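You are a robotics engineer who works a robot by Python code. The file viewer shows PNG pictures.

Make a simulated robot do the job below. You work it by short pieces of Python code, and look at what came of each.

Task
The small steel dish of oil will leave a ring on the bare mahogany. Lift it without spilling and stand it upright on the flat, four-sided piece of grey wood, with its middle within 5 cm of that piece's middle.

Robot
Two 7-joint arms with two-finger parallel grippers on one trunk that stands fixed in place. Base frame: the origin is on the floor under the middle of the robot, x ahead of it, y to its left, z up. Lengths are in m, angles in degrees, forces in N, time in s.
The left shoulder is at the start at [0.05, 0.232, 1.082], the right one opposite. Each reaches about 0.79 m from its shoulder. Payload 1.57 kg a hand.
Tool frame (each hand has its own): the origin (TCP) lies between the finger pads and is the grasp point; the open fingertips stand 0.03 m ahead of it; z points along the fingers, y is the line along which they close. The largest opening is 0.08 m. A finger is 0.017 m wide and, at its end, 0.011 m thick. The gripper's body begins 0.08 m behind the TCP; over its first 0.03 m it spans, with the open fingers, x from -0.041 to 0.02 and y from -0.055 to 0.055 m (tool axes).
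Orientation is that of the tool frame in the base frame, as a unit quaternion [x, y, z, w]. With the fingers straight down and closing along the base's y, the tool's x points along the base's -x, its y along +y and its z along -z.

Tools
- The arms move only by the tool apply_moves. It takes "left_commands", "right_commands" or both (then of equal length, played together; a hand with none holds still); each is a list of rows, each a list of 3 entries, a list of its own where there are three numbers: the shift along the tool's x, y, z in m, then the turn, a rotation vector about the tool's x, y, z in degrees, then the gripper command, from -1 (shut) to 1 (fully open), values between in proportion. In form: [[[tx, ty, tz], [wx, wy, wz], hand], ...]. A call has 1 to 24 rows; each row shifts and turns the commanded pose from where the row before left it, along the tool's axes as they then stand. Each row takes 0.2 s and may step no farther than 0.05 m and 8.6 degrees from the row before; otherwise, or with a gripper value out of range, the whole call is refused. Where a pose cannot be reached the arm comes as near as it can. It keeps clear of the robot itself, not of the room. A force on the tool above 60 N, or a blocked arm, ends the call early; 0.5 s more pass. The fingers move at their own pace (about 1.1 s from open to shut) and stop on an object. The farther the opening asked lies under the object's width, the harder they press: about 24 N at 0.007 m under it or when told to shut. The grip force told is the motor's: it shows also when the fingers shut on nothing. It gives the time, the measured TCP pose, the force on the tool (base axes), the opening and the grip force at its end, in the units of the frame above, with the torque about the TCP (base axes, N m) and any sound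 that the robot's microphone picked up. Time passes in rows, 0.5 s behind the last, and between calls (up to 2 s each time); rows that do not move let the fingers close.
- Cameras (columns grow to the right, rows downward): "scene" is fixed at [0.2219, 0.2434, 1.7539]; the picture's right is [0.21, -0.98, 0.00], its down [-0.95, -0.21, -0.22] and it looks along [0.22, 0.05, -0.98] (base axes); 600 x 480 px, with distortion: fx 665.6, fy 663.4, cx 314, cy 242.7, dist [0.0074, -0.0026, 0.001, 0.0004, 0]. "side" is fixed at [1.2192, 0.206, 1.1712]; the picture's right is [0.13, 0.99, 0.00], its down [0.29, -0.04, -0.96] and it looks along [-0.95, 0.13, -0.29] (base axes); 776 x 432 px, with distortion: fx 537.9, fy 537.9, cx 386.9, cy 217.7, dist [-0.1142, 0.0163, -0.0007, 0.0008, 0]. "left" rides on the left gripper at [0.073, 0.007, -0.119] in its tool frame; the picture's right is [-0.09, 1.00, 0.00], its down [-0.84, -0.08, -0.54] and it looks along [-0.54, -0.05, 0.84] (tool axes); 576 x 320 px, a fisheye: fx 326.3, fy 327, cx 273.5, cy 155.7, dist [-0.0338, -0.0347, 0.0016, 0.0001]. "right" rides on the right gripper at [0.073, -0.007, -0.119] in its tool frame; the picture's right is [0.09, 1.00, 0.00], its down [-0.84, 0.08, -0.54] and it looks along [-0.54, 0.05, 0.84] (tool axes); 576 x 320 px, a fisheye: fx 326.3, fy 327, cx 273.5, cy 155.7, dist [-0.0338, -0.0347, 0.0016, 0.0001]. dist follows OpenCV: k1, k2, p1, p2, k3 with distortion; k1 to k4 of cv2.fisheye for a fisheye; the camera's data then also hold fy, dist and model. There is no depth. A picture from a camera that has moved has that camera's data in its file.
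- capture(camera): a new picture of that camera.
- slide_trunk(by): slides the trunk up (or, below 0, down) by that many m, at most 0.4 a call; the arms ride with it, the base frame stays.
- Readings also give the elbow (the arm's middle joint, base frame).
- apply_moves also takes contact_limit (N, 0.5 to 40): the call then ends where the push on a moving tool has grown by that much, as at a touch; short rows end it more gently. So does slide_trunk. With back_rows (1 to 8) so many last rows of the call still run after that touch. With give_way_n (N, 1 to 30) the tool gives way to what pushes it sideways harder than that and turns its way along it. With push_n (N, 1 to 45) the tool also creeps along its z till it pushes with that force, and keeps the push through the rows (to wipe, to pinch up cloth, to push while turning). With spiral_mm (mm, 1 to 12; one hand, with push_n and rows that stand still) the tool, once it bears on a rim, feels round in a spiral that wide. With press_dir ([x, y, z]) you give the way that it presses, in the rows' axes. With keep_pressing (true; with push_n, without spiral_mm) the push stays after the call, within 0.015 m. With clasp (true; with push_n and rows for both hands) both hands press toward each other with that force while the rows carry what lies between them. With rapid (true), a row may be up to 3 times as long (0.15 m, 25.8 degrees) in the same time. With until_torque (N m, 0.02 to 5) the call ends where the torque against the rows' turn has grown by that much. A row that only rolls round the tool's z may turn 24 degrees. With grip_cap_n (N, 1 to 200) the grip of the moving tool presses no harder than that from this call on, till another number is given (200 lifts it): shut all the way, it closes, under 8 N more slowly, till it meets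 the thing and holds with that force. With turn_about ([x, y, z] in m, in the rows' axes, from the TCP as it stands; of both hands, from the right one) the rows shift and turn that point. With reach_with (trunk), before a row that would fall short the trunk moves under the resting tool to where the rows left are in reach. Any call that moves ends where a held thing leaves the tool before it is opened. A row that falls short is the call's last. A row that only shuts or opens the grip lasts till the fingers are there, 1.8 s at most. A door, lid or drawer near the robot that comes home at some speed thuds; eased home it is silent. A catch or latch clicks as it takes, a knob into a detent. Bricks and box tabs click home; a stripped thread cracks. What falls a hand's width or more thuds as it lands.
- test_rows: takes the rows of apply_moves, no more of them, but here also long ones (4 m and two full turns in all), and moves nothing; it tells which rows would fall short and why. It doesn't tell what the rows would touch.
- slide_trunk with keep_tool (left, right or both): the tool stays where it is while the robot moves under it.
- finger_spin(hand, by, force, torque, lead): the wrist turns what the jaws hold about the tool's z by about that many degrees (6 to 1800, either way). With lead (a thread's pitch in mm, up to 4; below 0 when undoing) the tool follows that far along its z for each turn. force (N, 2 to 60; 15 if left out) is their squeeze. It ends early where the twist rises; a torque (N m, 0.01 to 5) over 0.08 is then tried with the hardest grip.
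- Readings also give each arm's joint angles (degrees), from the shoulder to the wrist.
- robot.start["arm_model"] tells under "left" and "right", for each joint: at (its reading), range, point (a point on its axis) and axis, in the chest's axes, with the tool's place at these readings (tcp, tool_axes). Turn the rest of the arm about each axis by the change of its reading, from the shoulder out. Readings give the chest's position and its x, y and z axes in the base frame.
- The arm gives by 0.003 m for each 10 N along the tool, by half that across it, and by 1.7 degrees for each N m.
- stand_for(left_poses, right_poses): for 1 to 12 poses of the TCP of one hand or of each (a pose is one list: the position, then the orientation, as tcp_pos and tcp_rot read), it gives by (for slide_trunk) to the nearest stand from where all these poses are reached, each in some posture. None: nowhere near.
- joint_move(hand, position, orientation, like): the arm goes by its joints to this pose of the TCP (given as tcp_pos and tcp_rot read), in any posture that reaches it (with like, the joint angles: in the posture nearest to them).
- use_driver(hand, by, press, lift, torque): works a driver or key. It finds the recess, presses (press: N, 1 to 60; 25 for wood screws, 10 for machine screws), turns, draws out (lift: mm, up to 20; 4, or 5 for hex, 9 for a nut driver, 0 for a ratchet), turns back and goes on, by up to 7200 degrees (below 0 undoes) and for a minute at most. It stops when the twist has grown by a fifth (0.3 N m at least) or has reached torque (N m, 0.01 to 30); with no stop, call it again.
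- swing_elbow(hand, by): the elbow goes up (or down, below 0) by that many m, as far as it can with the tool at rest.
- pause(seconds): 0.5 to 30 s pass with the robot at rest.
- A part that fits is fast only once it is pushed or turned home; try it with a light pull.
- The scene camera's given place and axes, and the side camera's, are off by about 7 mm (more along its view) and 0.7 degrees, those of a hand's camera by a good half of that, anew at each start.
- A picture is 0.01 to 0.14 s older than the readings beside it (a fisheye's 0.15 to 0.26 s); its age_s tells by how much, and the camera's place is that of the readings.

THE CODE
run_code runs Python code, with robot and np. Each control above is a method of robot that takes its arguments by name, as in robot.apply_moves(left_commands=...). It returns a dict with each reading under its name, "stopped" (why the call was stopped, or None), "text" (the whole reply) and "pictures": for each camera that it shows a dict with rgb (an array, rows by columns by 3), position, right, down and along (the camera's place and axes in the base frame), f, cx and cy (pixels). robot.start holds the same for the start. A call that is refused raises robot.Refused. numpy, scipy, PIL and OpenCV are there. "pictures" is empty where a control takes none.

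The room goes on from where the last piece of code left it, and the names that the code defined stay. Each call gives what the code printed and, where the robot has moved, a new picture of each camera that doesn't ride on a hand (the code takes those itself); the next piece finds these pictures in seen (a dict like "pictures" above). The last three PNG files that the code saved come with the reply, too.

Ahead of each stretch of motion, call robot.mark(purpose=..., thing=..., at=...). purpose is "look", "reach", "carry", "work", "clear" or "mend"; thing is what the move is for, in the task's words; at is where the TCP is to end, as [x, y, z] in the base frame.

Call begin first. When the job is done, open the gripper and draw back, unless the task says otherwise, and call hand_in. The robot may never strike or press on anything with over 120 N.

Request:
begin()

```text
The code runs in /workdir/runs/start0.
time: 0.0
left_tcp_pos: [0.2736, 0.3062, 1.0746]
left_tcp_rot: [0.0, 1.0, 0.001, 0.0]
left_wrist_force: [0.3, 0.2, 0.1]
left_wrist_torque: [-0.02, 0.0, -0.02]
left_gripper_width: 0.08
left_finger_force: 0.1
left_joint angles: [3.8, 118.8, 28.6, 123.1, -48.0, 97.9, -137.3]
left_elbow: [0.0593, 0.4833, 1.2302]
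right_tcp_pos: [0.4063, 0.045, 1.02]
right_tcp_rot: [0.0, 1.0, 0.0, 0.0]
right_wrist_force: [-0.4, -0.2, -0.2]
right_wrist_torque: [-0.01, 0.02, 0.0]
right_gripper_width: 0.08
right_finger_force: 0.0
right_joint angles: [103.1, 1.5, -77.6, 77.7, -79.5, 104.9, -101.0]
right_elbow: [0.3324, -0.2202, 1.154]
trunk travel left (down, up): [-0.25, 0.193]
chest position: [0.0008, 0.0004, 1.0821]
chest axes: [[1.0, -0.0002, 0.0], [0.0002, 1.0, 0.0], [0.0, 0.0, 1.0]]
at 0 s; pictures: scene, side
```

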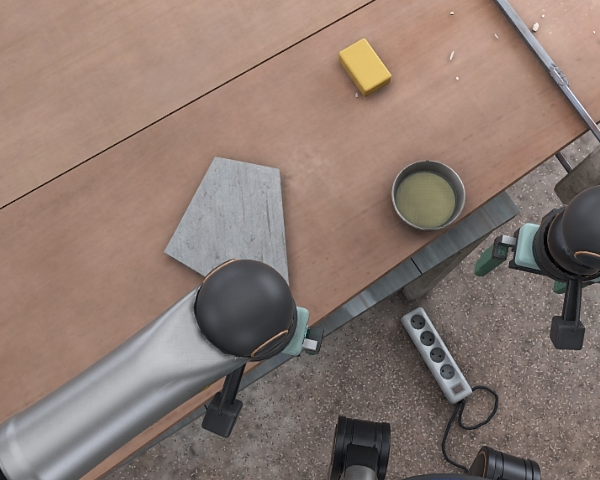

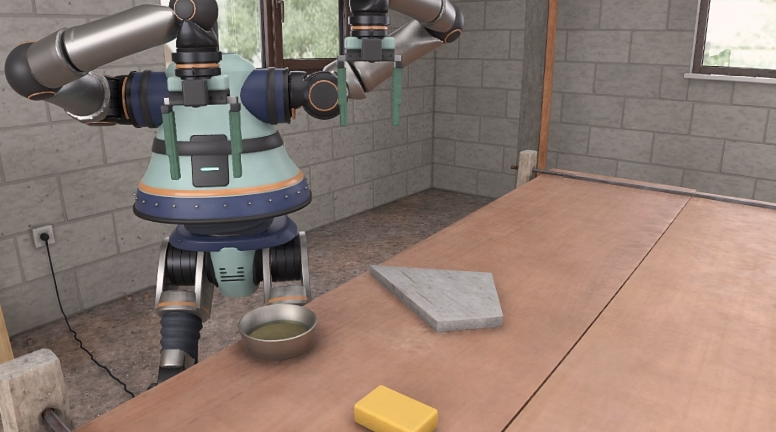

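```python
import cv2, json
from PIL import Image
S=robot.start
print(S.keys())
for k,v in S['pictures'].items():
    print(k,{a:(b if a!='rgb' else b.shape) for a,b in v.items()})
print(S['arm_model'])
def crop(img,x0,y0,x1,y1,s,name):
    Image.fromarray(img[y0:y1,x0:x1]).resize(((x1-x0)*s,(y1-y0)*s),Image.BICUBIC).save(name)
crop(S['pictures']['scene']['rgb'],370,140,490,250,8,'a.png')
crop(S['pictures']['side']['rgb'],225,290,335,375,9,'b.png')
crop(S['pictures']['side']['rgb'],355,245,520,345,6,'c.png')
```

```text
dict_keys(['stopped', 'text', 'time', 'left_tcp_pos', 'left_tcp_rot', 'left_wrist_force', 'left_wrist_torque', 'left_gripper_width', 'left_finger_force', 'left_joint angles', 'left_elbow', 'right_tcp_pos', 'right_tcp_rot', 'right_wrist_force', 'right_wrist_torque', 'right_gripper_width', 'right_finger_force', 'right_joint angles', 'right_elbow', 'trunk travel left (down, up)', 'chest position', 'chest axes', 'pictures', 'arm_model'])
scene {'position': array([0.2219, 0.2434, 1.7539]), 'right': array([ 0.2143, -0.9768,  0.    ]), 'down': array([-0.9525, -0.209 , -0.2216]), 'along': array([ 0.2164,  0.0475, -0.9751]), 'f': 665.6, 'cx': 314.0, 'cy': 242.7, 'fy': 663.4, 'dist': array([ 0.0074, -0.0026,  0.001 ,  0.0004,  0.    ]), 'model': 'radial', 'age_s': 0.04, 'rgb': (480, 600, 3)}
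right {'position': array([0.3339, 0.0373, 1.1382]), 'right': array([-9.230e-02,  9.957e-01, -3.000e-04]), 'down': array([0.8372, 0.0778, 0.5415]), 'along': array([ 0.5391,  0.0497, -0.8408]), 'f': 326.3, 'cx': 273.5, 'cy': 155.7, 'fy': 327.0, 'dist': array([-0.0338, -0.0347,  0.0016,  0.0001]), 'model': 'fisheye', 'age_s': 0.238, 'rgb': (320, 576, 3)}
left {'position': array([0.2004, 0.313 , 1.1945]), 'right': array([ 0.0918,  0.9957, -0.0028]), 'down': array([ 0.8375, -0.0756,  0.5413]), 'along': array([ 0.5388, -0.052 , -0.8408]), 'f': 326.3, 'cx': 273.5, 'cy': 155.7, 'fy': 327.0, 'dist': array([-0.0338, -0.0347,  0.0016,  0.0001]), 'model': 'fisheye', 'age_s': 0.183, 'rgb': (320, 576, 3)}
side {'position': array([1.2192, 0.206 , 1.1712]), 'right': array([0.1344, 0.9909, 0.    ]), 'down': array([ 0.2886, -0.0391, -0.9566]), 'along': array([-0.948 ,  0.1286, -0.2913]), 'f': 537.9, 'cx': 386.9, 'cy': 217.7, 'fy': 537.9, 'dist': array([-0.1142,  0.0163, -0.0007,  0.0008,  0.    ]), 'model': 'radial', 'age_s': 0.077, 'rgb': (432, 776, 3)}
{'left': {'at': [3.84, 118.82, 28.57, 123.08, -47.97, 97.86, -137.33], 'range': [[-66.0, 170.0], [-23.0, 147.0], [-147.0, 147.0], [2.0, 144.0], [-164.0, 164.0], [-115.0, 115.0], [-172.0, 172.0]], 'point': [[0.05, 0.1677, 0.0], [0.05, 0.2321, 0.0], [0.0471, 0.3095, 0.0425], [0.0575, 0.4855, 0.1512], [0.1326, 0.4364, 0.177], [0.2738, 0.3063, 0.2035], [0.2738, 0.3063, 0.1485]], 'axis': [[0.0, -1.0, 0.0], [0.9978, 0.0, 0.0669], [0.0323, -0.8761, -0.481], [0.5286, 0.4234, -0.7357], [-0.7284, 0.6713, -0.137], [0.6777, 0.7353, 0.0001], [-0.0002, 0.0001, 1.0]], 'slides': [False, False, False, False, False, False, False], 'tcp': [0.2738, 0.3063, -0.0065], 'tool_axes': [[-1.0, -0.0002, -0.0002], [-0.0002, 1.0, -0.0001], [0.0002, -0.0001, -1.0]]}, 'right':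 {'at': [103.13, 1.48, -77.63, 77.67, -79.5, 104.91, -100.99], 'range': [[-66.0, 170.0], [-23.0, 147.0], [-147.0, 147.0], [2.0, 144.0], [-164.0, 164.0], [-115.0, 115.0], [-172.0, 172.0]], 'point': [[0.05, -0.1677, 0.0], [0.05, -0.2321, 0.0], [0.136, -0.2344, 0.0201], [0.3362, -0.2202, 0.0712], [0.3722, -0.1384, 0.0982], [0.4079, 0.0454, 0.1482], [0.4079, 0.0455, 0.0932]], 'axis': [[0.0, -1.0, 0.0], [0.2272, 0.0, -0.9738], [0.9735, -0.0259, 0.2271], [-0.2273, -0.2142, 0.95], [0.1843, 0.9484, 0.258], [-0.9816, 0.1908, 0.0], [0.0001, 0.0007, -1.0]], 'slides': [False, False, False, False, False, False, False], 'tcp': [0.4079, 0.0456, -0.0618], 'tool_axes': [[-1.0, 0.0001, -0.0001], [0.0001, 1.0, 0.0007], [0.0001, 0.0007, -1.0]]}}
at 0 s; pictures: a.png, b.png, c.png
```

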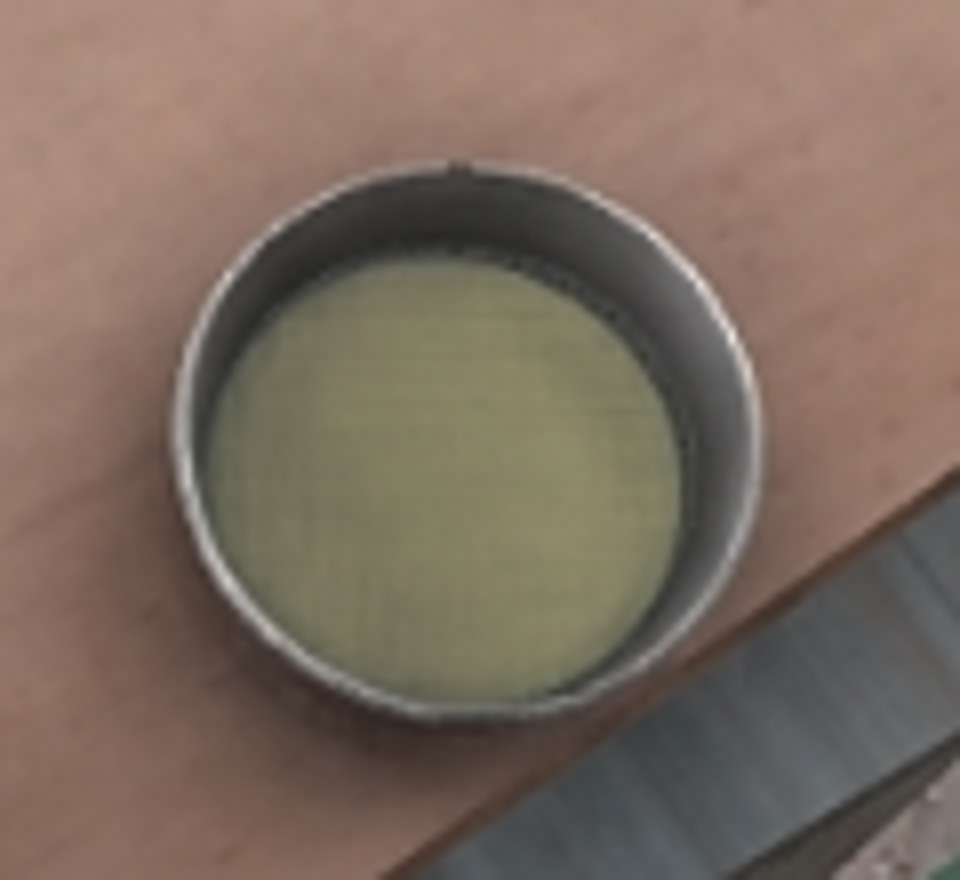

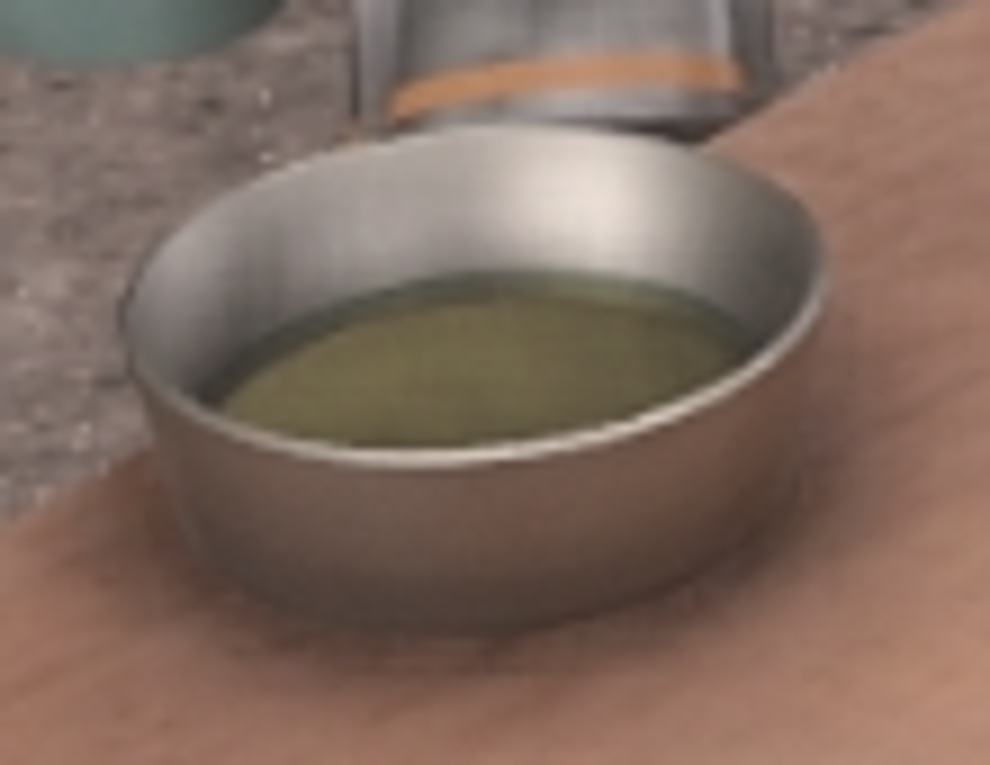

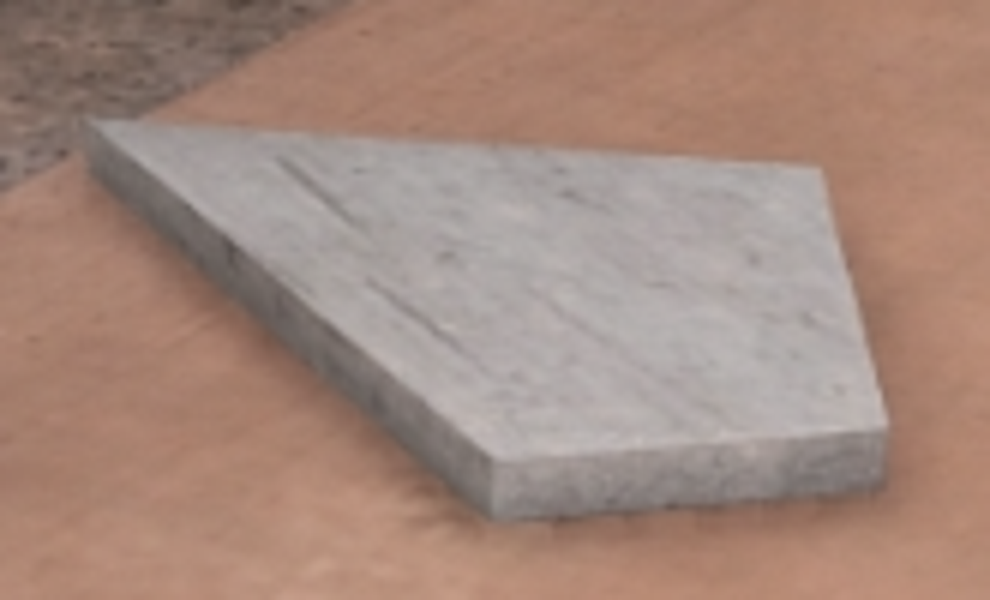

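```python
P0=S['pictures']
for k in ['left','right']:
    Image.fromarray(P0[k]['rgb']).resize((1152,640),Image.BICUBIC).save(k+'.png')
crop(P0['scene']['rgb'],150,140,330,320,5,'a.png')
def ray(c,u,v):
    K=np.array([[c['f'],0,c['cx']],[0,c['fy'],c['cy']],[0,0,1.]])
    p=np.array([[[u,v]]],float)
    if c['model']=='fisheye': n=cv2.fisheye.undistortPoints(p,K,np.array(c['dist'],float))[0,0]
    else: n=cv2.undistortPointsIter(p,K,np.array(c['dist'],float),None,None,(3,50,1e-9))[0,0]
    d=n[0]*c['right']+n[1]*c['down']+c['along']
    return np.array(c['position']),d/np.linalg.norm(d)
def proj(c,X):
    X=np.atleast_2d(X)-c['position']
    Q=np.stack([X@c['right'],X@c['down'],X@c['along']],1)
    K=np.array([[c['f'],0,c['cx']],[0,c['fy'],c['cy']],[0,0,1.]])
    if c['model']=='fisheye': return cv2.fisheye.projectPoints(Q[None],np.zeros(3),np.zeros(3),K,np.array(c['dist'],float))[0][0]
    return cv2.projectPoints(Q,np.zeros(3),np.zeros(3),K,np.array(c['dist'],float))[0][:,0]
def tri(*rs):
    A=np.zeros((3,3));b=np.zeros(3)
    for o,d in rs:
        M=np.eye(3)-np.outer(d,d);A+=M;b+=M@o
    X=np.linalg.solve(A,b)
    return X,[float(np.linalg.norm(np.cross(X-o,d))) for o,d in rs]
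def onz(c,u,v,z):
    o,d=ray(c,u,v);return o+d*(z-o[2])/d[2]
sc,sd=P0['scene'],P0['side']
for a,b in [((279.5,168.5),(355+495/6,245+460/6)),((215.5,156.5),(355+886/6,245+425/6)),((164.5,252),(355+822/6,245+168/6))]:
    print(tri(ray(sc,*a),ray(sd,b[0]-.5,b[1]-.5)))
print(tri(ray(sc,370+467/8-.5,140+440/8-.5),ray(sd,225+475/9-.5,290+293/9-.5)))
```

```text
(array([0.53542617, 0.36873009, 0.8005946 ]), [0.0034314181383690266, 0.0034314181383689915])
(array([0.53360631, 0.46788278, 0.80122181]), [0.0037483060475551034, 0.003748306047555254])
(array([0.37369   , 0.50401429, 0.80154531]), [0.0035904863861202386, 0.003590486386120408])
(array([0.53698335, 0.14284532, 0.81599135]), [0.0015161776453682624, 0.0015161776453682142])
at 0 s; pictures: left.png, right.png, a.png
```

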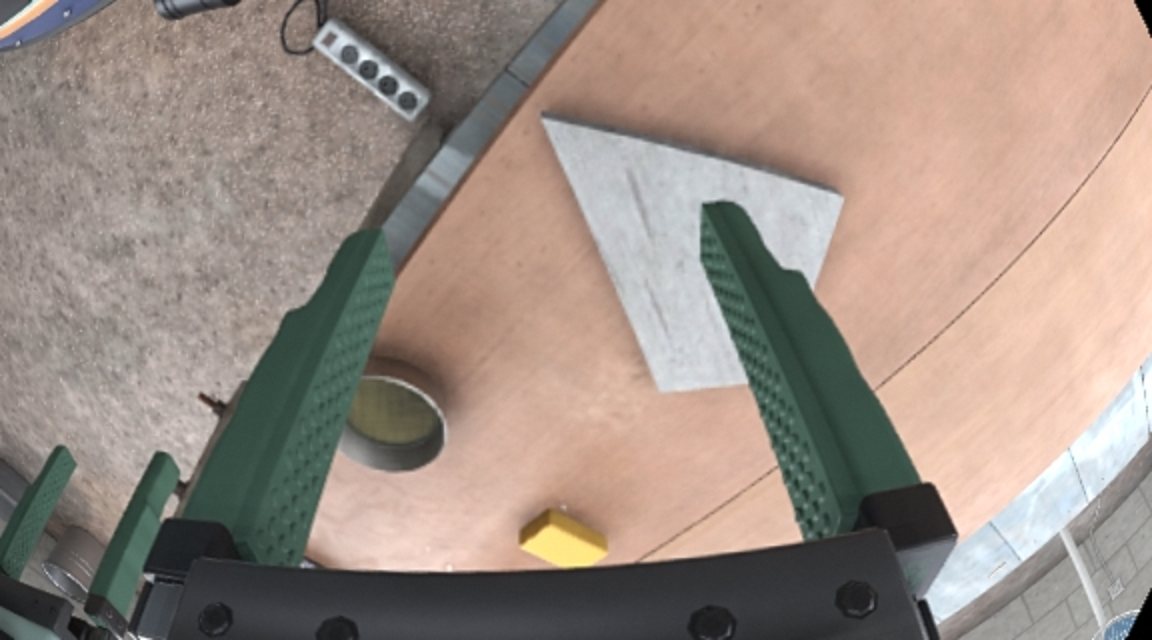

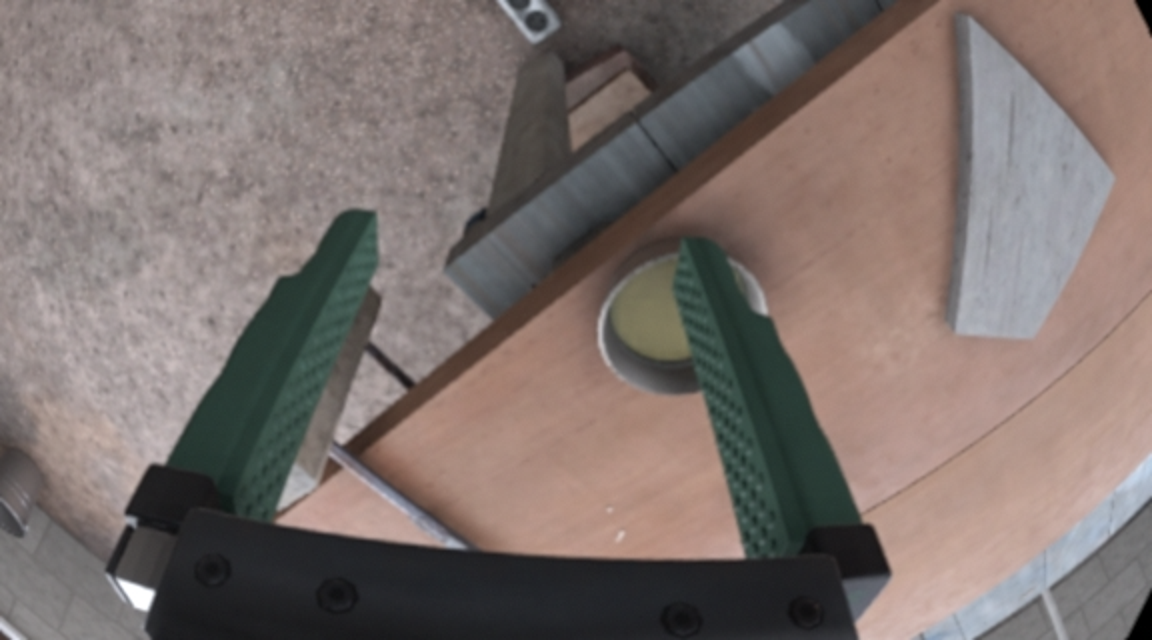

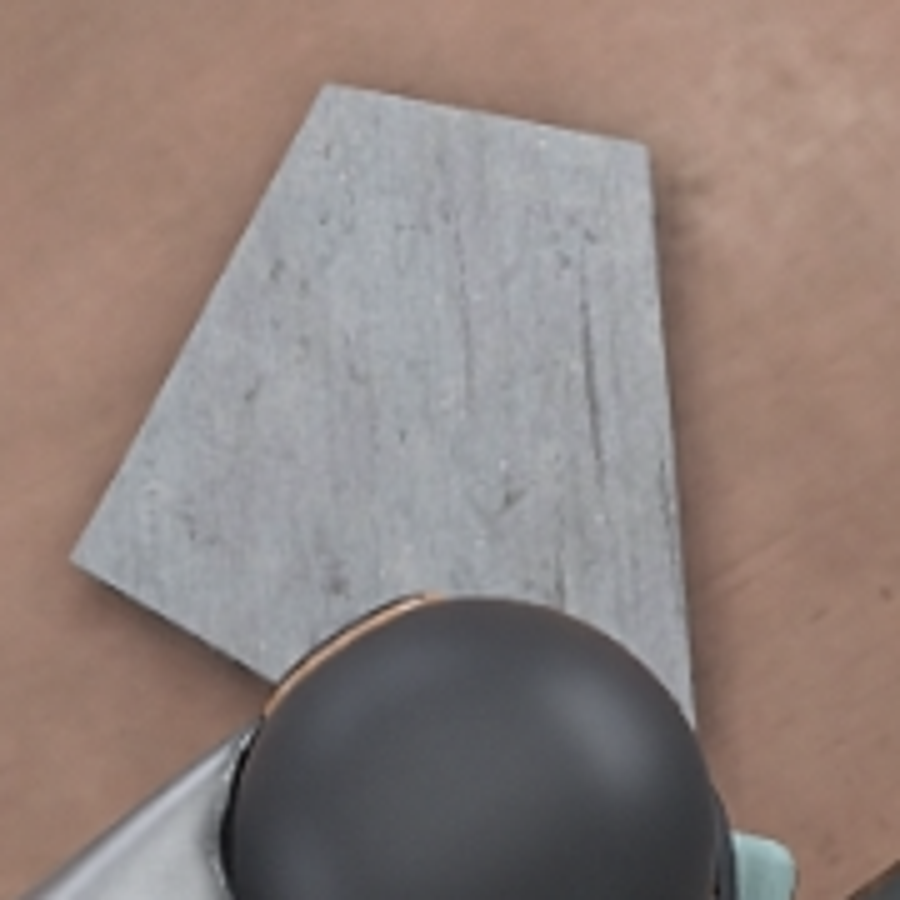

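```python
crop(P0['right']['rgb'],285,105,400,210,9,'a.png')
crop(P0['left']['rgb'],155,165,240,245,11,'b.png')
crop(P0['right']['rgb'],460,0,570,180,6,'c.png')
```

```text
at 0 s; pictures: a.png, b.png, c.png
```

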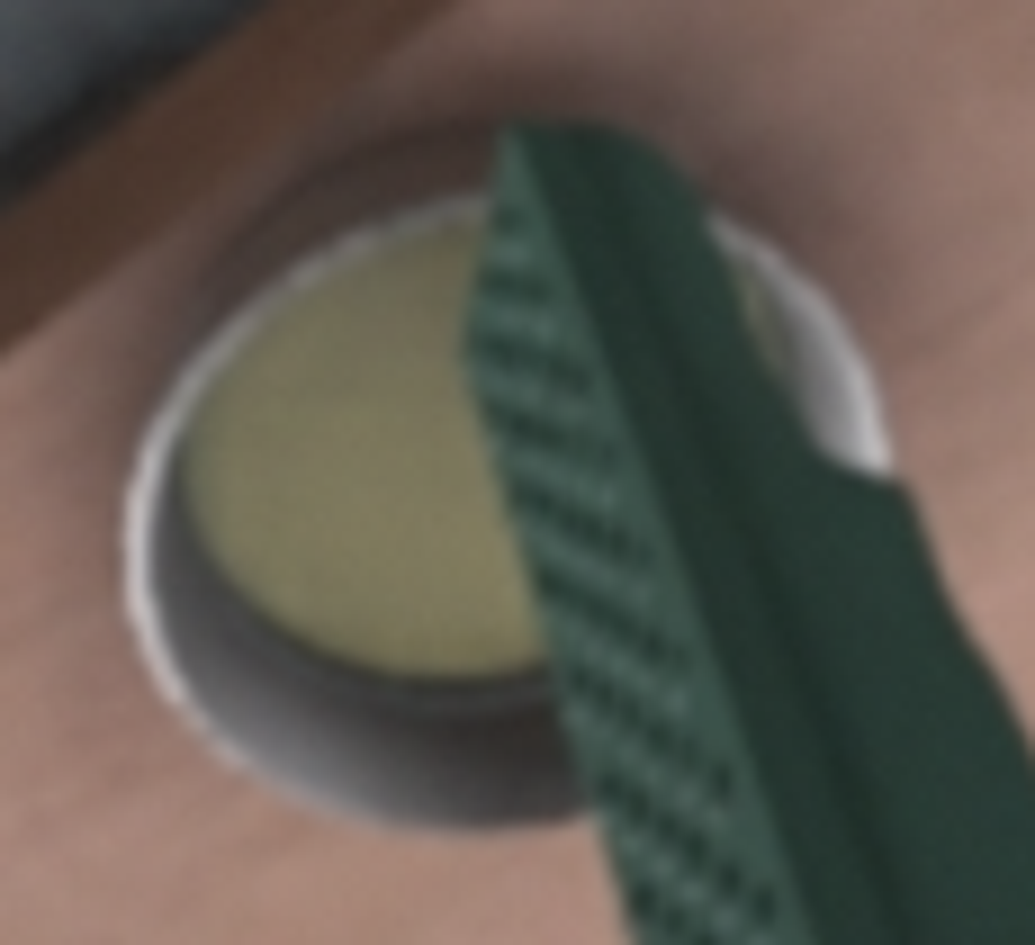

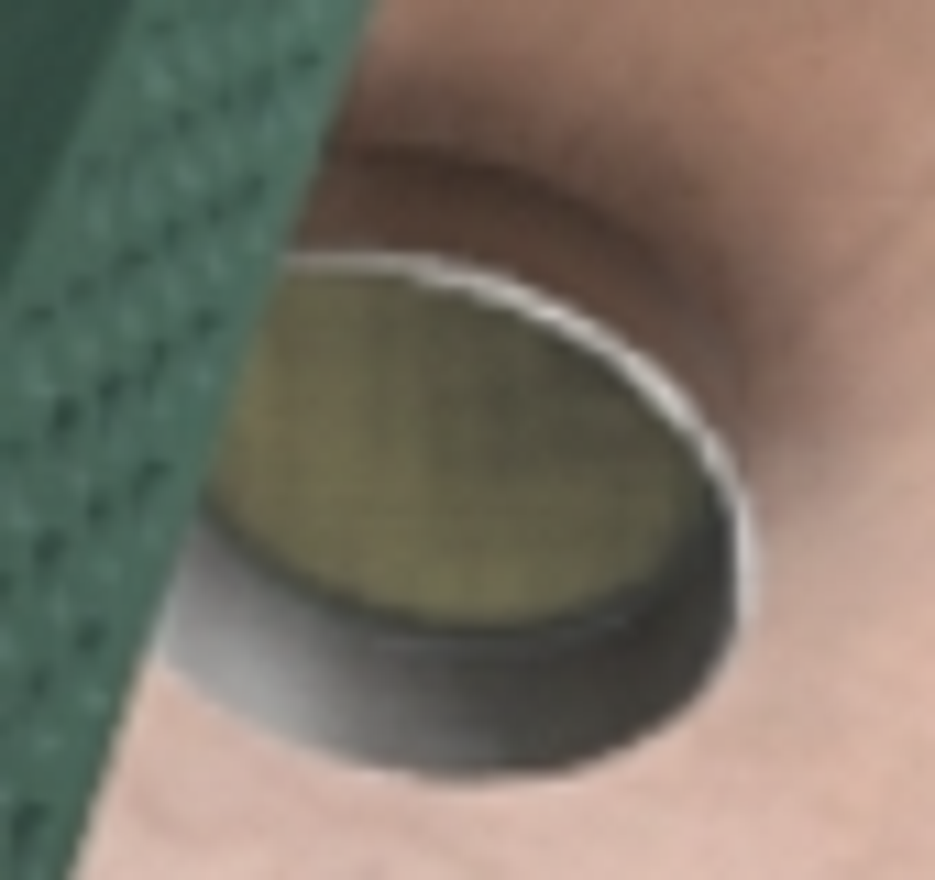

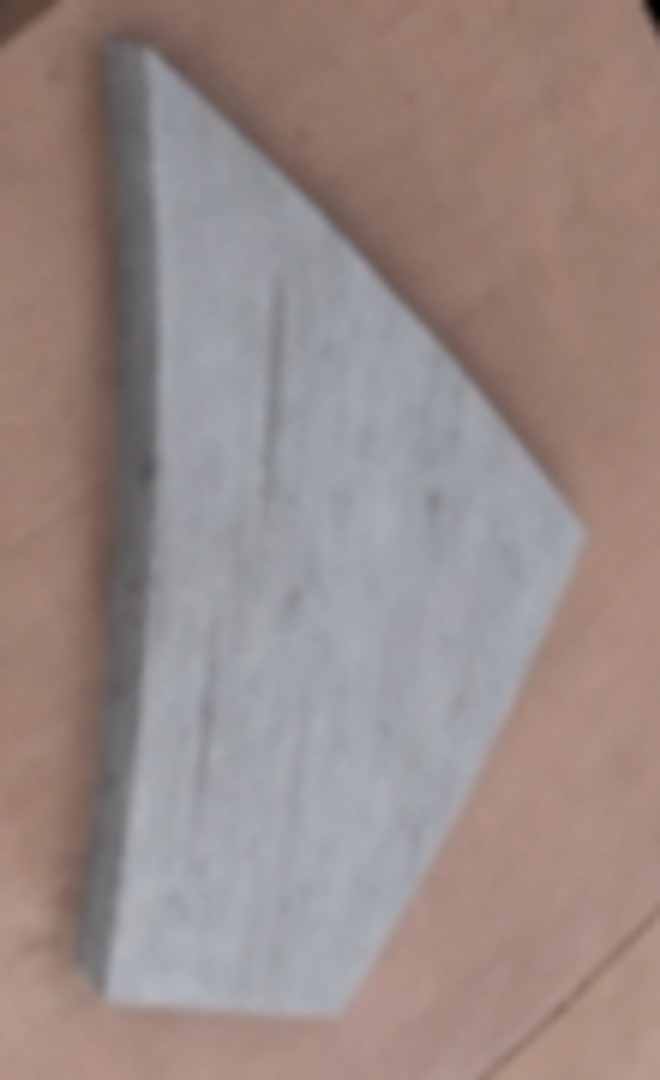

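```python
from scipy.optimize import least_squares
from scipy.spatial.transform import Rotation as Rot
def px(pts,x0,y0,s): return [(x0+u/s-.5,y0+v/s-.5) for u,v in pts]
rim={'scene':px([(181,430),(200,350),(270,235),(365,180),(460,166),(560,180),(650,232),(725,320),(757,430),(735,540),(660,650),(570,703),(470,713),(370,698),(275,637),(205,535)],370,140,8),
'side':px([(123,320),(170,235),(290,162),(400,133),(520,124),(650,136),(760,177),(824,260),(780,345),(660,415),(540,449),(430,459),(300,446),(190,408)],225,290,9),
'right':px([(137,550),(160,440),(230,335),(330,255),(450,205),(730,228),(820,310),(872,420),(175,690),(250,767),(360,815),(470,828),(570,818)],285,105,9),
'left':px([(300,262),(420,270),(550,315),(660,388),(725,480),(748,580),(720,675),(620,752),(480,780),(330,755),(200,688)],155,165,11)}
cor={'A':{'side':px([(85,119)],355,245,6)[0],'left':px([(542,116)],0,0,2)[0],'right':px([(146,43)],460,0,6)[0]},
'B':{'scene':px([(647,146)],150,140,5)[0],'side':px([(495,460)],355,245,6)[0],'left':px([(660,392)],0,0,2)[0],'right':px([(106,1002)],460,0,6)[0]},
'C':{'scene':px([(327,84)],150,140,5)[0],'side':px([(887,424)],355,245,6)[0],'right':px([(343,1017)],460,0,6)[0]},
'D':{'scene':px([(70,558)],150,140,5)[0],'side':px([(822,168)],355,245,6)[0],'left':px([(843,199)],0,0,2)[0],'right':px([(588,535)],460,0,6)[0]}}
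names=['scene','side','left','right']
def adj(c,p):
    c=dict(c);R=Rot.from_rotvec(p[3:6]).as_matrix()
    c['position']=c['position']+p[:3]
    for k in['right','down','along']:c[k]=R@c[k]
    return c
def res(x):
    cams={n:adj(P0[n],x[6*i:6*i+6]) for i,n in enumerate(names)}
    r=[]
    for i,n in enumerate(names):
        s=1 if i<2 else .55
        r+=list(x[6*i:6*i+3]/(.005*s))+list(x[6*i+3:6*i+6]/(np.radians(.5)*s))
    cx,cy,cz,R=x[24:28];zw=x[28]
    th=np.linspace(0,2*np.pi,721)
    circ=np.stack([cx+R*np.cos(th),cy+R*np.sin(th),cz+0*th],1)
    for n,pts in rim.items():
        q=proj(cams[n],circ)
        for p in pts:
            d=q-np.array(p);j=np.argmin((d**2).sum(1));t=q[(j+1)%720]-q[j];t/=np.linalg.norm(t)
            r.append((d[j,0]*t[1]-d[j,1]*t[0])/.5)
    for j,(k,o) in enumerate(cor.items()):
        X=[x[29+2*j],x[30+2*j],zw]
        for n,p in o.items(): r+=list((proj(cams[n],X)[0]-p)/.6)
    return np.array(r)
x0=np.r_[np.zeros(24),.537,.143,.816,.052,.8,.33,.31,.535,.369,.534,.468,.374,.504]
sol=least_squares(res,x0,x_scale=.001,diff_step=None)
x=sol.x;np.set_printoptions(precision=4,suppress=True,linewidth=150)
cov=np.linalg.inv(sol.jac.T@sol.jac)
print(x[:24].reshape(4,6));print(x[24:],np.sqrt(np.diag(cov))[24:]);print(sol.cost,len(sol.fun),np.abs(sol.fun).max())
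cams={n:adj(P0[n],x[6*i:6*i+6]) for i,n in enumerate(names)}
W=x[29:].reshape(4,2)
def cen(W):
    a=W;b=np.roll(W,-1,0);cr=a[:,0]*b[:,1]-a[:,1]*b[:,0]
    return ((a+b)*cr[:,None]).sum(0)/(3*cr.sum())
print(W.mean(0),cen(W),(W.min(0)+W.max(0))/2)
# wood thickness
for k,(u,v) in [(1,(495,520)),(2,(886,487))]:
    o,d=ray(cams['side'],*px([(u,v)],355,245,6)[0]);t=np.dot(W[k]-o[:2],d[:2])/np.dot(d[:2],d[:2]);print(o+t*d)
```

```text
[[ 0.0032  0.0004 -0.0003  0.0017 -0.0029  0.0051]
 [ 0.0027 -0.0043 -0.0037  0.002  -0.0091 -0.004 ]
 [ 0.0004 -0.0009 -0.0008  0.0006  0.0003  0.002 ]
 [-0.0022  0.0021  0.002  -0.004   0.0015  0.0022]]
[0.5465 0.1439 0.81   0.053  0.7918 0.312  0.2968 0.5428 0.3713 0.5405 0.4714 0.3805 0.5075] [0.0022 0.0021 0.0029 0.0003 0.0031 0.0021 0.0022 0.0023 0.0024 0.0024 0.0027 0.0023 0.0028]
15.70665153108842 106 1.4046406083753886
[0.444  0.4118] [0.4322 0.4075] [0.4274 0.4022]
[0.543  0.3717 0.7752]
[0.5408 0.4722 0.775 ]
at 0 s; pictures: none, as the robot has not moved
```

```python
C=x[24:27].copy();R0=x[27]
def fitc(obs,x0):
    def rs(p):
        th=np.linspace(0,2*np.pi,1441);r=[]
        circ=np.stack([C[0]+p[1]*np.cos(th),C[1]+p[1]*np.sin(th),p[0]+0*th],1)
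        for n,pts in obs.items():
            q=proj(cams[n],circ)
            for pp in pts:
                d=q-np.array(pp);j=np.argmin((d**2).sum(1));t=q[(j+1)%1440]-q[j];t/=np.linalg.norm(t)
                r.append((d[j,0]*t[1]-d[j,1]*t[0]))
        return r
    s=least_squares(rs,x0,x_scale=.001);return s.x,np.array(s.fun)
oil={'side':px([(205,395),(280,330),(400,283),(520,270),(640,280),(740,322)],225,290,9),
'scene':px([(300,275),(430,240),(560,275),(660,365),(695,480),(660,600)],370,140,8),
'right':px([(300,675),(440,710),(540,700)],285,105,9),'left':px([(380,640),(500,653),(620,622)],155,165,11)}
print('oil edge',fitc(oil,[.79,.046]))
oil2={'side':px([(225,410),(320,338),(440,300),(560,295),(680,318),(745,355)],225,290,9),
'scene':px([(300,290),(430,257),(560,297),(650,385),(682,480),(650,600)],370,140,8),
'right':px([(190,480),(230,570),(320,648),(440,680),(540,667)],285,105,9),'left':px([(240,530),(340,595),(490,625),(620,595)],155,165,11)}
print('oil2',fitc(oil2,[.78,.044]))
base={'side':px([(215,575),(300,618),(440,637),(600,615),(720,560),(790,490)],225,290,9),
'right':px([(200,280),(300,180),(450,118)],285,105,9),'left':px([(340,148),(450,152),(580,205),(690,290)],155,165,11)}
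print('base',fitc(base,[.775,.045]))
```

```text
oil edge (array([0.7872, 0.0466]), array([-0.8285, -0.5046, -0.042 , -0.1611, -0.0503, -0.1488,  0.7384, -0.0807, -0.7579, -0.3703, -0.1596, -0.3466,  0.849 ,  0.7292,  0.7095,
        0.3258,  0.1054, -0.1565]))
oil2 (array([0.7835, 0.0442]), array([-0.7287, -0.2198,  0.2489,  0.1086,  0.1542,  0.3035,  1.1492,  0.0269, -0.8165, -0.4101,  0.2868,  0.2398, -0.178 , -0.4197, -0.0112,
        0.3562,  0.1284,  0.0666,  0.0559, -0.0997, -0.0849]))
base (array([0.7767, 0.0478]), array([ 0.1245,  0.0799,  0.09  ,  0.0691, -0.1824,  0.2148, -0.0655, -0.1896,  0.2498,  0.3444,  0.0658, -0.6859, -0.2001]))
at 0 s; pictures: none, as the robot has not moved
```

```python
from scipy.spatial.transform import Slerp
def rows_from(p0,R0_,poses,grips):
    rows=[];p=np.array(p0,float);R=R0_
    for (q,Q),g in zip(poses,grips):
        rows.append([list(map(float,R.inv().apply(q-p))),list(map(float,np.degrees((R.inv()*Q).as_rotvec()))),float(g)])
        p,R=np.array(q,float),Q
    return rows
def mj(n):
    t=np.arange(1,n+1)/n;return 10*t**3-15*t**4+6*t**5
def cs(n):
    t=np.arange(1,n+1)/n;return .5-.5*np.cos(np.pi*t)
def bez(ctrl,s):
    c=[np.array(a,float) for a in ctrl]
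    while len(c)>1:c=[(1-s)*a+s*b for a,b in zip(c[:-1],c[1:])]
    return c[0]
def path(ctrl,Ra,Rb,ss):
    sl=Slerp([0,1],Rot.concatenate([Ra,Rb]))
    return [(bez(ctrl,s),sl(min(1,max(0,s)))) for s in ss]
def gv(w):return w/.04-1
Rdown=Rot.from_quat([0,1,0,0])
tilt=11
Rg=Rot.from_euler('x',-tilt,degrees=True)*Rdown
zt=Rg.apply([0,0,1]);print(zt)
rimpt=C+np.array([0,R0,0])
G=rimpt-zt*.013
PRE=G-zt*.05
print(G,PRE)
p0=np.array(S['left_tcp_pos']);Rs=Rot.from_quat(S['left_tcp_rot'])
ps=path([p0,PRE-zt*.12+np.array([-.03,0,0]),PRE],Rs,Rg,cs(14))
rows=rows_from(p0,Rs,ps,np.linspace(1,gv(.032),15)[1:])
print([round(np.linalg.norm(r[0]),3) for r in rows])
T=np.array([.434,.408,.792])
PL=G+np.r_[T[:2]-C[:2],.017]
extra=rows_from(PRE,Rg,[(G,Rg),(G+[0,0,.06],Rg),(PL+[0,0,.04],Rg),(PL,Rg),(PL-zt*.1,Rg)],[0]*5)
print(robot.test_rows(left_commands=rows+extra)['text'])
```

```text
[ 0.     -0.1908 -0.9816]
[0.5465 0.1994 0.8228] [0.5465 0.209  0.8718]
[np.float64(0.007), np.float64(0.019), np.float64(0.03), np.float64(0.038), np.float64(0.042), np.float64(0.043), np.float64(0.041), np.float64(0.037), np.float64(0.032), np.float64(0.027), np.float64(0.021), np.float64(0.015), np.float64(0.009), np.float64(0.003)]
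left hand would fall short: row 12, 13, 14, 15, 16, 17, 18, 19 (row 12: joint 1, 2 at its end (1 is at the shoulder); short by 0.017 m and 1.0 degrees; another posture of the arm reaches the last pose; with reach_with the robot looks for a place from which the rows are in reach)
at 0 s; pictures: scene, side
```

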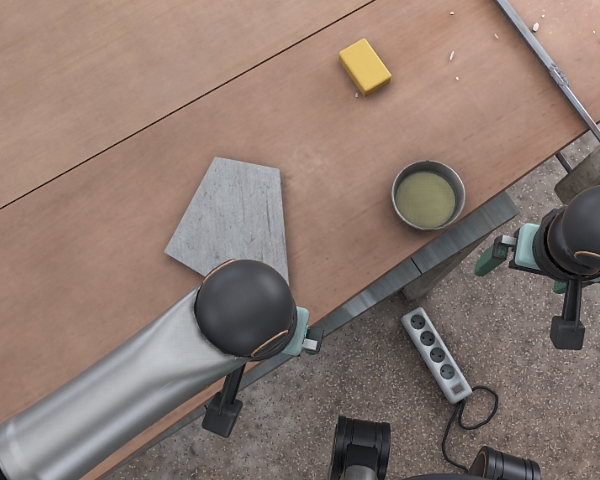

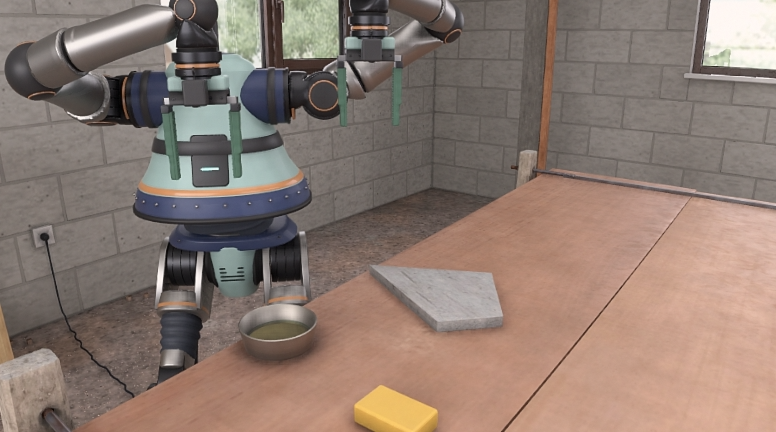

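```python
AM=S['arm_model']['left'];chest=np.array(S['chest position'])
at=np.array(AM['at']);rng=np.array(AM['range']);PT=np.array(AM['point']);AX=np.array(AM['axis']);AX/=np.linalg.norm(AX,axis=1)[:,None]
def fk(q,allp=False):
    R=np.eye(3);t=np.zeros(3);pts=[]
    for i in range(7):
        pts.append(R@PT[i]+t+chest)
        Ri=Rot.from_rotvec(AX[i]*np.radians(q[i]-at[i])).as_matrix()
        t=t+R@(PT[i]-Ri@PT[i]);R=R@Ri
    p=R@np.array(AM['tcp'])+t+chest
    Q=Rot.from_matrix(R@np.array(AM['tool_axes']).T)
    return (p,Q,np.array(pts)) if allp else (p,Q)
def ik(p,Q,q0,w=1e-4):
    def r(q):
        a,B=fk(q);return np.r_[(a-p),(B*Q.inv()).as_rotvec()*.3,w*np.radians(q-q0)]
    s=least_squares(r,np.clip(q0,rng[:,0]+.1,rng[:,1]-.1),bounds=(rng[:,0],rng[:,1]),x_scale=30)
    return s.x,np.linalg.norm(s.fun[:6])
np.set_printoptions(precision=3)
rs=np.random.RandomState(0)
for nm,p in [('PRE',PRE),('PL',PL)]:
    out=[]
    for i in range(40):
        q,e=ik(p,Rg,rs.uniform(rng[:,0],rng[:,1]))
        if e<1e-3: out.append((np.round(q),fk(q,True)[2][3]))
    print(nm)
    for q,e in sorted(out,key=lambda a:a[1][2]):print(q,e)
q=at.copy()
for p,Q in ps:
    q,e=ik(p,Q,q,1e-3);print(np.round(q),round(e,4),fk(q,True)[2][3])
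```

```text
PRE
[  59.   20.  -27.   71.   50. -115.   25.] [0.3   0.323 0.953]
[  59.   20.  -27.   71.   50. -115.   25.] [0.3   0.323 0.953]
[  59.   20.  -27.   71. -130.  115. -155.] [0.3   0.323 0.953]
[  59.   20.  -27.   71. -130.  115. -155.] [0.3   0.323 0.953]
[  59.   20.  -28.   71. -129.  115. -155.] [0.3   0.324 0.954]
[  59.   20.  -28.   71.   51. -115.   25.] [0.3   0.325 0.954]
[  61.   22.  -32.   71.   55. -113.   27.] [0.3   0.334 0.961]
[  62.   24.  -34.   71.   58. -111.   28.] [0.3   0.34  0.966]
[  71.   32.  -55.   71.   75. -100.   33.] [0.299 0.373 1.006]
[ 73.  33. -60.  71.  79. -98.  33.] [0.299 0.378 1.017]
[  76.   34.  -65.   71.  -97.   95. -146.] [0.299 0.383 1.028]
[  78.   35.  -69.   71.  -95.   94. -146.] [0.299 0.385 1.035]
[ 82.  36. -77.  71.  90. -90.  34.] [0.299 0.389 1.052]
[  91.   37.  -92.   71.  -80.   83. -147.] [0.299 0.392 1.084]
[  91.   37.  -93.   71.  -79.   82. -147.] [0.299 0.392 1.085]
[ 101.   35. -111.   71.  -67.   74. -149.] [0.3   0.385 1.125]
[ 105.   33. -118.   71.  119.  -71.   29.] [0.3   0.38  1.139]
[116. -21. 142.  71.  59.  69. 148.] [0.309 0.14  1.192]
[ 118.   23. -147.   71.  146.  -59.   17.] [0.302 0.337 1.197]
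[117. -19. 145.  71.  56.  68. 149.] [0.308 0.145 1.197]
[ 118.   23. -147.   71.  -34.   59. -163.] [0.302 0.337 1.197]
[118. -19. 145.  71.  56.  68. 149.] [0.308 0.146 1.198]
[118. -18. 147.  71.  54.  67. 150.] [0.308 0.15  1.2  ]
[118. -18. 147.  71.  54.  67. 150.] [0.308 0.15  1.2  ]
[118. -18. 147.  71.  54.  67. 150.] [0.308 0.15  1.2  ]
PL
[  34.   51.   -4.   80.   61. -115.   -1.] [0.172 0.461 0.94 ]
[  34.   51.   -4.   80.   61. -115.   -1.] [0.172 0.461 0.94 ]
[  34.   51.   -4.   80.   61. -115.   -1.] [0.172 0.461 0.94 ]
[  34.   51.   -4.   80.   61. -115.   -1.] [0.172 0.461 0.94 ]
[  38.   61.  -19.   80.   74. -106.    3.] [0.158 0.486 0.975]
[  69.   -1.   69.   80.  -61. -115.  -70.] [0.328 0.246 0.982]
[ 69.  -1.  69.  80. 119. 115. 110.] [0.328 0.246 0.982]
[ 69.  -1.  69.  80. 119. 115. 110.] [0.328 0.246 0.982]
[ 69.  -1.  70.  80. 118. 114. 110.] [0.329 0.245 0.985]
[ 50.  69. -43.  80.  86. -96.   5.] [0.15  0.503 1.019]
[ 84.  -4.  89.  80.  99. 100. 105.] [0.344 0.232 1.051]
[ 85.  -4.  91.  80.  97.  99. 104.] [0.345 0.232 1.057]
[ 77.  74. -80.  80.  98. -86.   5.] [0.149 0.51  1.062]
[ 87.  -4.  93.  80.  96.  97. 104.] [0.345 0.233 1.064]
[  93.   74. -101.   80.  103.  -81.    4.] [0.151 0.51  1.084]
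[ 94.  -3. 103.  80.  86.  89. 104.] [0.345 0.238 1.101]
[-66. 109.  50.  80. 112. -75.   2.] [0.157 0.506 1.115]
[-49. 118.  21.  80. 128. -64.  -5.] [0.174 0.489 1.162]
[ 110.    4.  124.   80. -116.  -72.  -71.] [0.329 0.27  1.173]
[-47. 122.  14.  80. -45.  61. 172.] [0.182 0.479 1.178]
[-46. 126.   8.  80. 141. -58. -11.] [0.19  0.469 1.191]
[-46. 140.  -9.  80. -12.  52. 153.] [0.226 0.423 1.224]
[125.  19. 147.  80.  32.  56. 124.] [0.286 0.338 1.226]
[125.  19. 147.  80.  32.  56. 124.] [0.286 0.338 1.226]
[ 125.   19.  147.   80. -148.  -56.  -56.] [0.286 0.338 1.226]
[-48. 147. -16.  80.   1.  51. 144.] [0.243 0.4   1.231]
[   2.  120.   29.  123.  -48.   97. -138.] 0.0 [0.062 0.484 1.237]
[  -2.  122.   30.  121.  -49.   93. -139.] 0.0 [0.074 0.477 1.246]
[  -9.  126.   31.  117.  -49.   88. -140.] 0.0 [0.095 0.466 1.258]
[ -17.  130.   33.  113.  -49.   83. -142.] 0.0 [0.124 0.451 1.267]
[ -25.  135.   34.  107.  -49.   78. -144.] 0.0 [0.157 0.434 1.27 ]
[ -33.  139.   36.  100.  -48.   75. -146.] 0.0 [0.19  0.417 1.265]
[ -41.  143.   38.   93.  -47.   72. -149.] 0.0 [0.221 0.401 1.255]
[ -47.  146.   39.   87.  -46.   69. -151.] 0.0 [0.246 0.387 1.241]
[ -55.  147.   44.   81.  -49.   69. -152.] 0.0 [0.267 0.381 1.217]
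[ -62.  147.   50.   77.  -52.   70. -151.] 0.0 [0.282 0.38  1.191]
[ -66.  147.   52.   75.  -55.   69. -152.] 0.0024 [0.289 0.38  1.175]
[ -66.  147.   50.   76.  -53.   65. -153.] 0.0099 [0.289 0.38  1.174]
[ -66.  147.   49.   76.  -52.   63. -153.] 0.0142 [0.289 0.38  1.174]
[ -66.  147.   48.   77.  -52.   62. -153.] 0.0156 [0.289 0.38  1.174]
at 0 s; pictures: none, as the robot has not moved
```

```python
def grasp(Cc,az,back=.013,tilt=11):
    Rz=Rot.from_euler('z',az,degrees=True)
    Q=Rz*Rot.from_euler('x',-tilt,degrees=True)*Rdown
    return Cc+Rz.apply([0,R0,0])-Q.apply([0,0,1])*back,Q
for az,az2 in [(0,25),(10,30),(20,30)]:
    G,Rg=grasp(C,az);PRE=G-Rg.apply([0,0,1])*.08
    qp,e=ik(PRE,Rg,np.array([95,37,-95,71,-78,82,-140.]));print('az',az,np.round(qp),e,PRE)
    for s in np.linspace(0,1,9):
        p,Q,pts=fk(at+(qp-at)*s,True);print('  ',p,Q.apply([0,0,1]),'cam',p+Q.apply([.073,.007,-.119]),'elb',pts[3])
    q=qp
    for s in np.linspace(0,1,6):
        Cc=C+np.r_[T[:2]-C[:2],0]*s+[0,0,.04]
        q,e=ik(*grasp(Cc,az+(az2-az)*s),q,1e-3);print('   ',np.round(q),round(e,4),fk(q,True)[2][3])
```

```text
az 0 [  95.   37.  -94.   70.  -76.   85. -147.] 1.1250269577066655e-08 [0.547 0.215 0.901]
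   [0.275 0.307 1.076] [ 0. -0. -1.] cam [0.202 0.314 1.195] elb [0.058 0.486 1.233]
   [0.301 0.343 1.067] [ 0.075 -0.21  -0.975] cam [0.22  0.363 1.178] elb [0.044 0.51  1.182]
   [0.331 0.367 1.041] [ 0.126 -0.387 -0.914] cam [0.244 0.399 1.146] elb [0.05  0.524 1.129]
   [0.366 0.369 1.005] [ 0.134 -0.519 -0.844] cam [0.279 0.414 1.104] elb [0.075 0.527 1.082]
   [0.406 0.347 0.967] [ 0.098 -0.597 -0.796] cam [0.322 0.403 1.064] elb [0.117 0.518 1.048]
   [0.445 0.308 0.935] [ 0.034 -0.613 -0.79 ] cam [0.368 0.371 1.033] elb [0.167 0.499 1.033]
   [0.479 0.264 0.911] [-0.028 -0.553 -0.832] cam [0.41  0.325 1.015] elb [0.219 0.471 1.038]
   [0.512 0.229 0.897] [-0.051 -0.412 -0.91 ] cam [0.444 0.28  1.009] elb [0.264 0.435 1.063]
   [0.547 0.215 0.901] [ 0.    -0.191 -0.982] cam [0.474 0.244 1.017] elb [0.297 0.394 1.103]
    [  92.   35.  -95.   71.  -78.   80. -146.] 0.0 [0.302 0.387 1.087]
    [  92.   47.  -96.   80.  -79.   79. -143.] 0.0 [0.268 0.433 1.088]
    [  93.   57.  -96.   87.  -80.   79. -141.] 0.0 [0.228 0.468 1.088]
    [  93.   66.  -97.   91.  -80.   79. -142.] 0.0 [0.187 0.494 1.087]
    [  93.   75.  -97.   93.  -80.   80. -143.] 0.0 [0.147 0.512 1.085]
    [  94.   82.  -97.   92.  -80.   81. -146.] 0.0 [0.11  0.522 1.083]
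az 10 [  96.   40.  -96.   77.  -77.   82. -134.] 1.5070006481241677e-08 [0.534 0.214 0.901]
   [0.275 0.307 1.076] [ 0. -0. -1.] cam [0.202 0.314 1.195] elb [0.058 0.486 1.233]
   [0.3   0.341 1.065] [ 0.074 -0.199 -0.977] cam [0.218 0.358 1.177] elb [0.043 0.509 1.184]
   [0.328 0.363 1.04 ] [ 0.125 -0.368 -0.921] cam [0.242 0.39  1.146] elb [0.048 0.523 1.132]
   [0.362 0.363 1.005] [ 0.137 -0.495 -0.858] cam [0.275 0.401 1.108] elb [0.072 0.527 1.087]
   [0.399 0.341 0.97 ] [ 0.108 -0.572 -0.813] cam [0.316 0.389 1.071] elb [0.111 0.52  1.054]
   [0.437 0.303 0.939] [ 0.052 -0.588 -0.807] cam [0.359 0.356 1.043] elb [0.159 0.504 1.039]
   [0.47  0.26  0.915] [-0.002 -0.533 -0.846] cam [0.398 0.311 1.024] elb [0.21  0.478 1.043]
   [0.501 0.227 0.901] [-0.018 -0.398 -0.917] cam [0.43  0.265 1.016] elb [0.254 0.446 1.067]
   [0.534 0.214 0.901] [ 0.033 -0.188 -0.982] cam [0.457 0.23  1.017] elb [0.287 0.408 1.107]
    [  93.   38.  -97.   77.  -79.   77. -133.] 0.0 [0.295 0.399 1.091]
    [  93.   49.  -97.   85.  -80.   77. -131.] 0.0 [0.26  0.441 1.092]
    [  94.   59.  -98.   91.  -81.   77. -131.] 0.0 [0.22  0.474 1.091]
    [  94.   68.  -98.   94.  -81.   78. -133.] 0.0 [0.179 0.498 1.089]
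    [  95.   76.  -98.   95.  -81.   79. -136.] 0.0 [0.139 0.514 1.086]
    [  95.   84.  -98.   94.  -81.   80. -140.] 0.0 [0.103 0.523 1.084]
az 20 [  98.   43.  -97.   84.  -79.   79. -120.] 3.569146244367036e-08 [0.522 0.21  0.901]
   [0.275 0.307 1.076] [ 0. -0. -1.] cam [0.202 0.314 1.195] elb [0.058 0.486 1.233]
   [0.298 0.34  1.063] [ 0.074 -0.19  -0.979] cam [0.217 0.354 1.176] elb [0.042 0.509 1.185]
   [0.325 0.359 1.038] [ 0.126 -0.351 -0.928] cam [0.239 0.382 1.146] elb [0.046 0.523 1.135]
   [0.358 0.358 1.004] [ 0.14  -0.474 -0.869] cam [0.272 0.389 1.11 ] elb [0.069 0.527 1.09 ]
   [0.394 0.335 0.97 ] [ 0.116 -0.549 -0.828] cam [0.312 0.375 1.076] elb [0.107 0.521 1.058]
   [0.429 0.297 0.941] [ 0.067 -0.565 -0.822] cam [0.353 0.34  1.05 ] elb [0.154 0.506 1.043]
   [0.461 0.255 0.919] [ 0.022 -0.511 -0.859] cam [0.389 0.294 1.032] elb [0.203 0.483 1.048]
   [0.49  0.222 0.904] [ 0.012 -0.382 -0.924] cam [0.419 0.248 1.021] elb [0.247 0.453 1.072]
   [0.522 0.21  0.901] [ 0.065 -0.179 -0.982] cam [0.444 0.213 1.017] elb [0.279 0.418 1.111]
    [  94.   40.  -99.   82.  -81.   75. -119.] 0.0 [0.288 0.407 1.095]
    [  95.   50.  -99.   89.  -81.   75. -120.] 0.0 [0.254 0.446 1.095]
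    [  95.   60. -100.   94.  -82.   76. -123.] 0.0 [0.215 0.477 1.094]
    [  96.   69. -100.   96.  -82.   77. -128.] 0.0 [0.175 0.5   1.091]
    [  96.   77. -100.   96.  -81.   78. -134.] 0.0 [0.137 0.515 1.088]
    [  96.   84. -100.   94.  -81.   80. -140.] 0.0 [0.103 0.523 1.085]
at 0 s; pictures: none, as the robot has not moved
```

```python
az=12
G,Rg=grasp(C,az);zt=Rg.apply([0,0,1]);PRE=G-zt*.075
qp,e=ik(PRE,Rg,np.array([84,38,-78,77,-86,90,-132.]));print(np.round(qp),e,PRE)
robot.mark(purpose="reach",thing="small steel dish of oil",at=[float(v) for v in PRE])
r=robot.joint_move(hand="left",position=[float(v) for v in PRE],orientation=[float(v) for v in Rg.as_quat()],like=[float(v) for v in qp])
print(r['text'])
L1=robot.capture(camera='left')['pictures']['left']
Image.fromarray(L1['rgb']).resize((1728,960),Image.BICUBIC).save('left.png')
```

```text
[  85.   40.  -79.   79.  -88.   89. -130.] 6.245017127817518e-09 [0.532 0.212 0.896]
time: 3.5
left_tcp_pos: [0.5318, 0.2122, 0.896]
left_tcp_rot: [-0.103, 0.99, -0.095, 0.01]
left_wrist_force: [0.4, 0.0, -0.1]
left_wrist_torque: [0.01, 0.0, -0.01]
left_gripper_width: 0.08
left_finger_force: 0.0
left_joint angles: [84.7, 40.0, -76.7, 78.4, -88.9, 90.4, -130.1]
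left_elbow: [0.2899, 0.4078, 1.0624]
right_tcp_pos: [0.4063, 0.0451, 1.0202]
right_tcp_rot: [0.0, 1.0, 0.0, 0.0]
right_wrist_force: [-0.6, 0.1, 0.1]
right_wrist_torque: [-0.01, 0.01, -0.02]
right_gripper_width: 0.08
right_finger_force: 0.0
right_joint angles: [103.4, 1.4, -77.4, 77.4, -79.3, 105.2, -101.1]
right_elbow: [0.3346, -0.2206, 1.1501]
trunk travel left (down, up): [-0.25, 0.193]
chest position: [-0.0003, -0.0003, 1.0785]
chest axes: [[1.0, 0.0, 0.0001], [0.0, 1.0, 0.0], [-0.0001, 0.0, 1.0]]
at 4 s; pictures: scene, side, left.png
```

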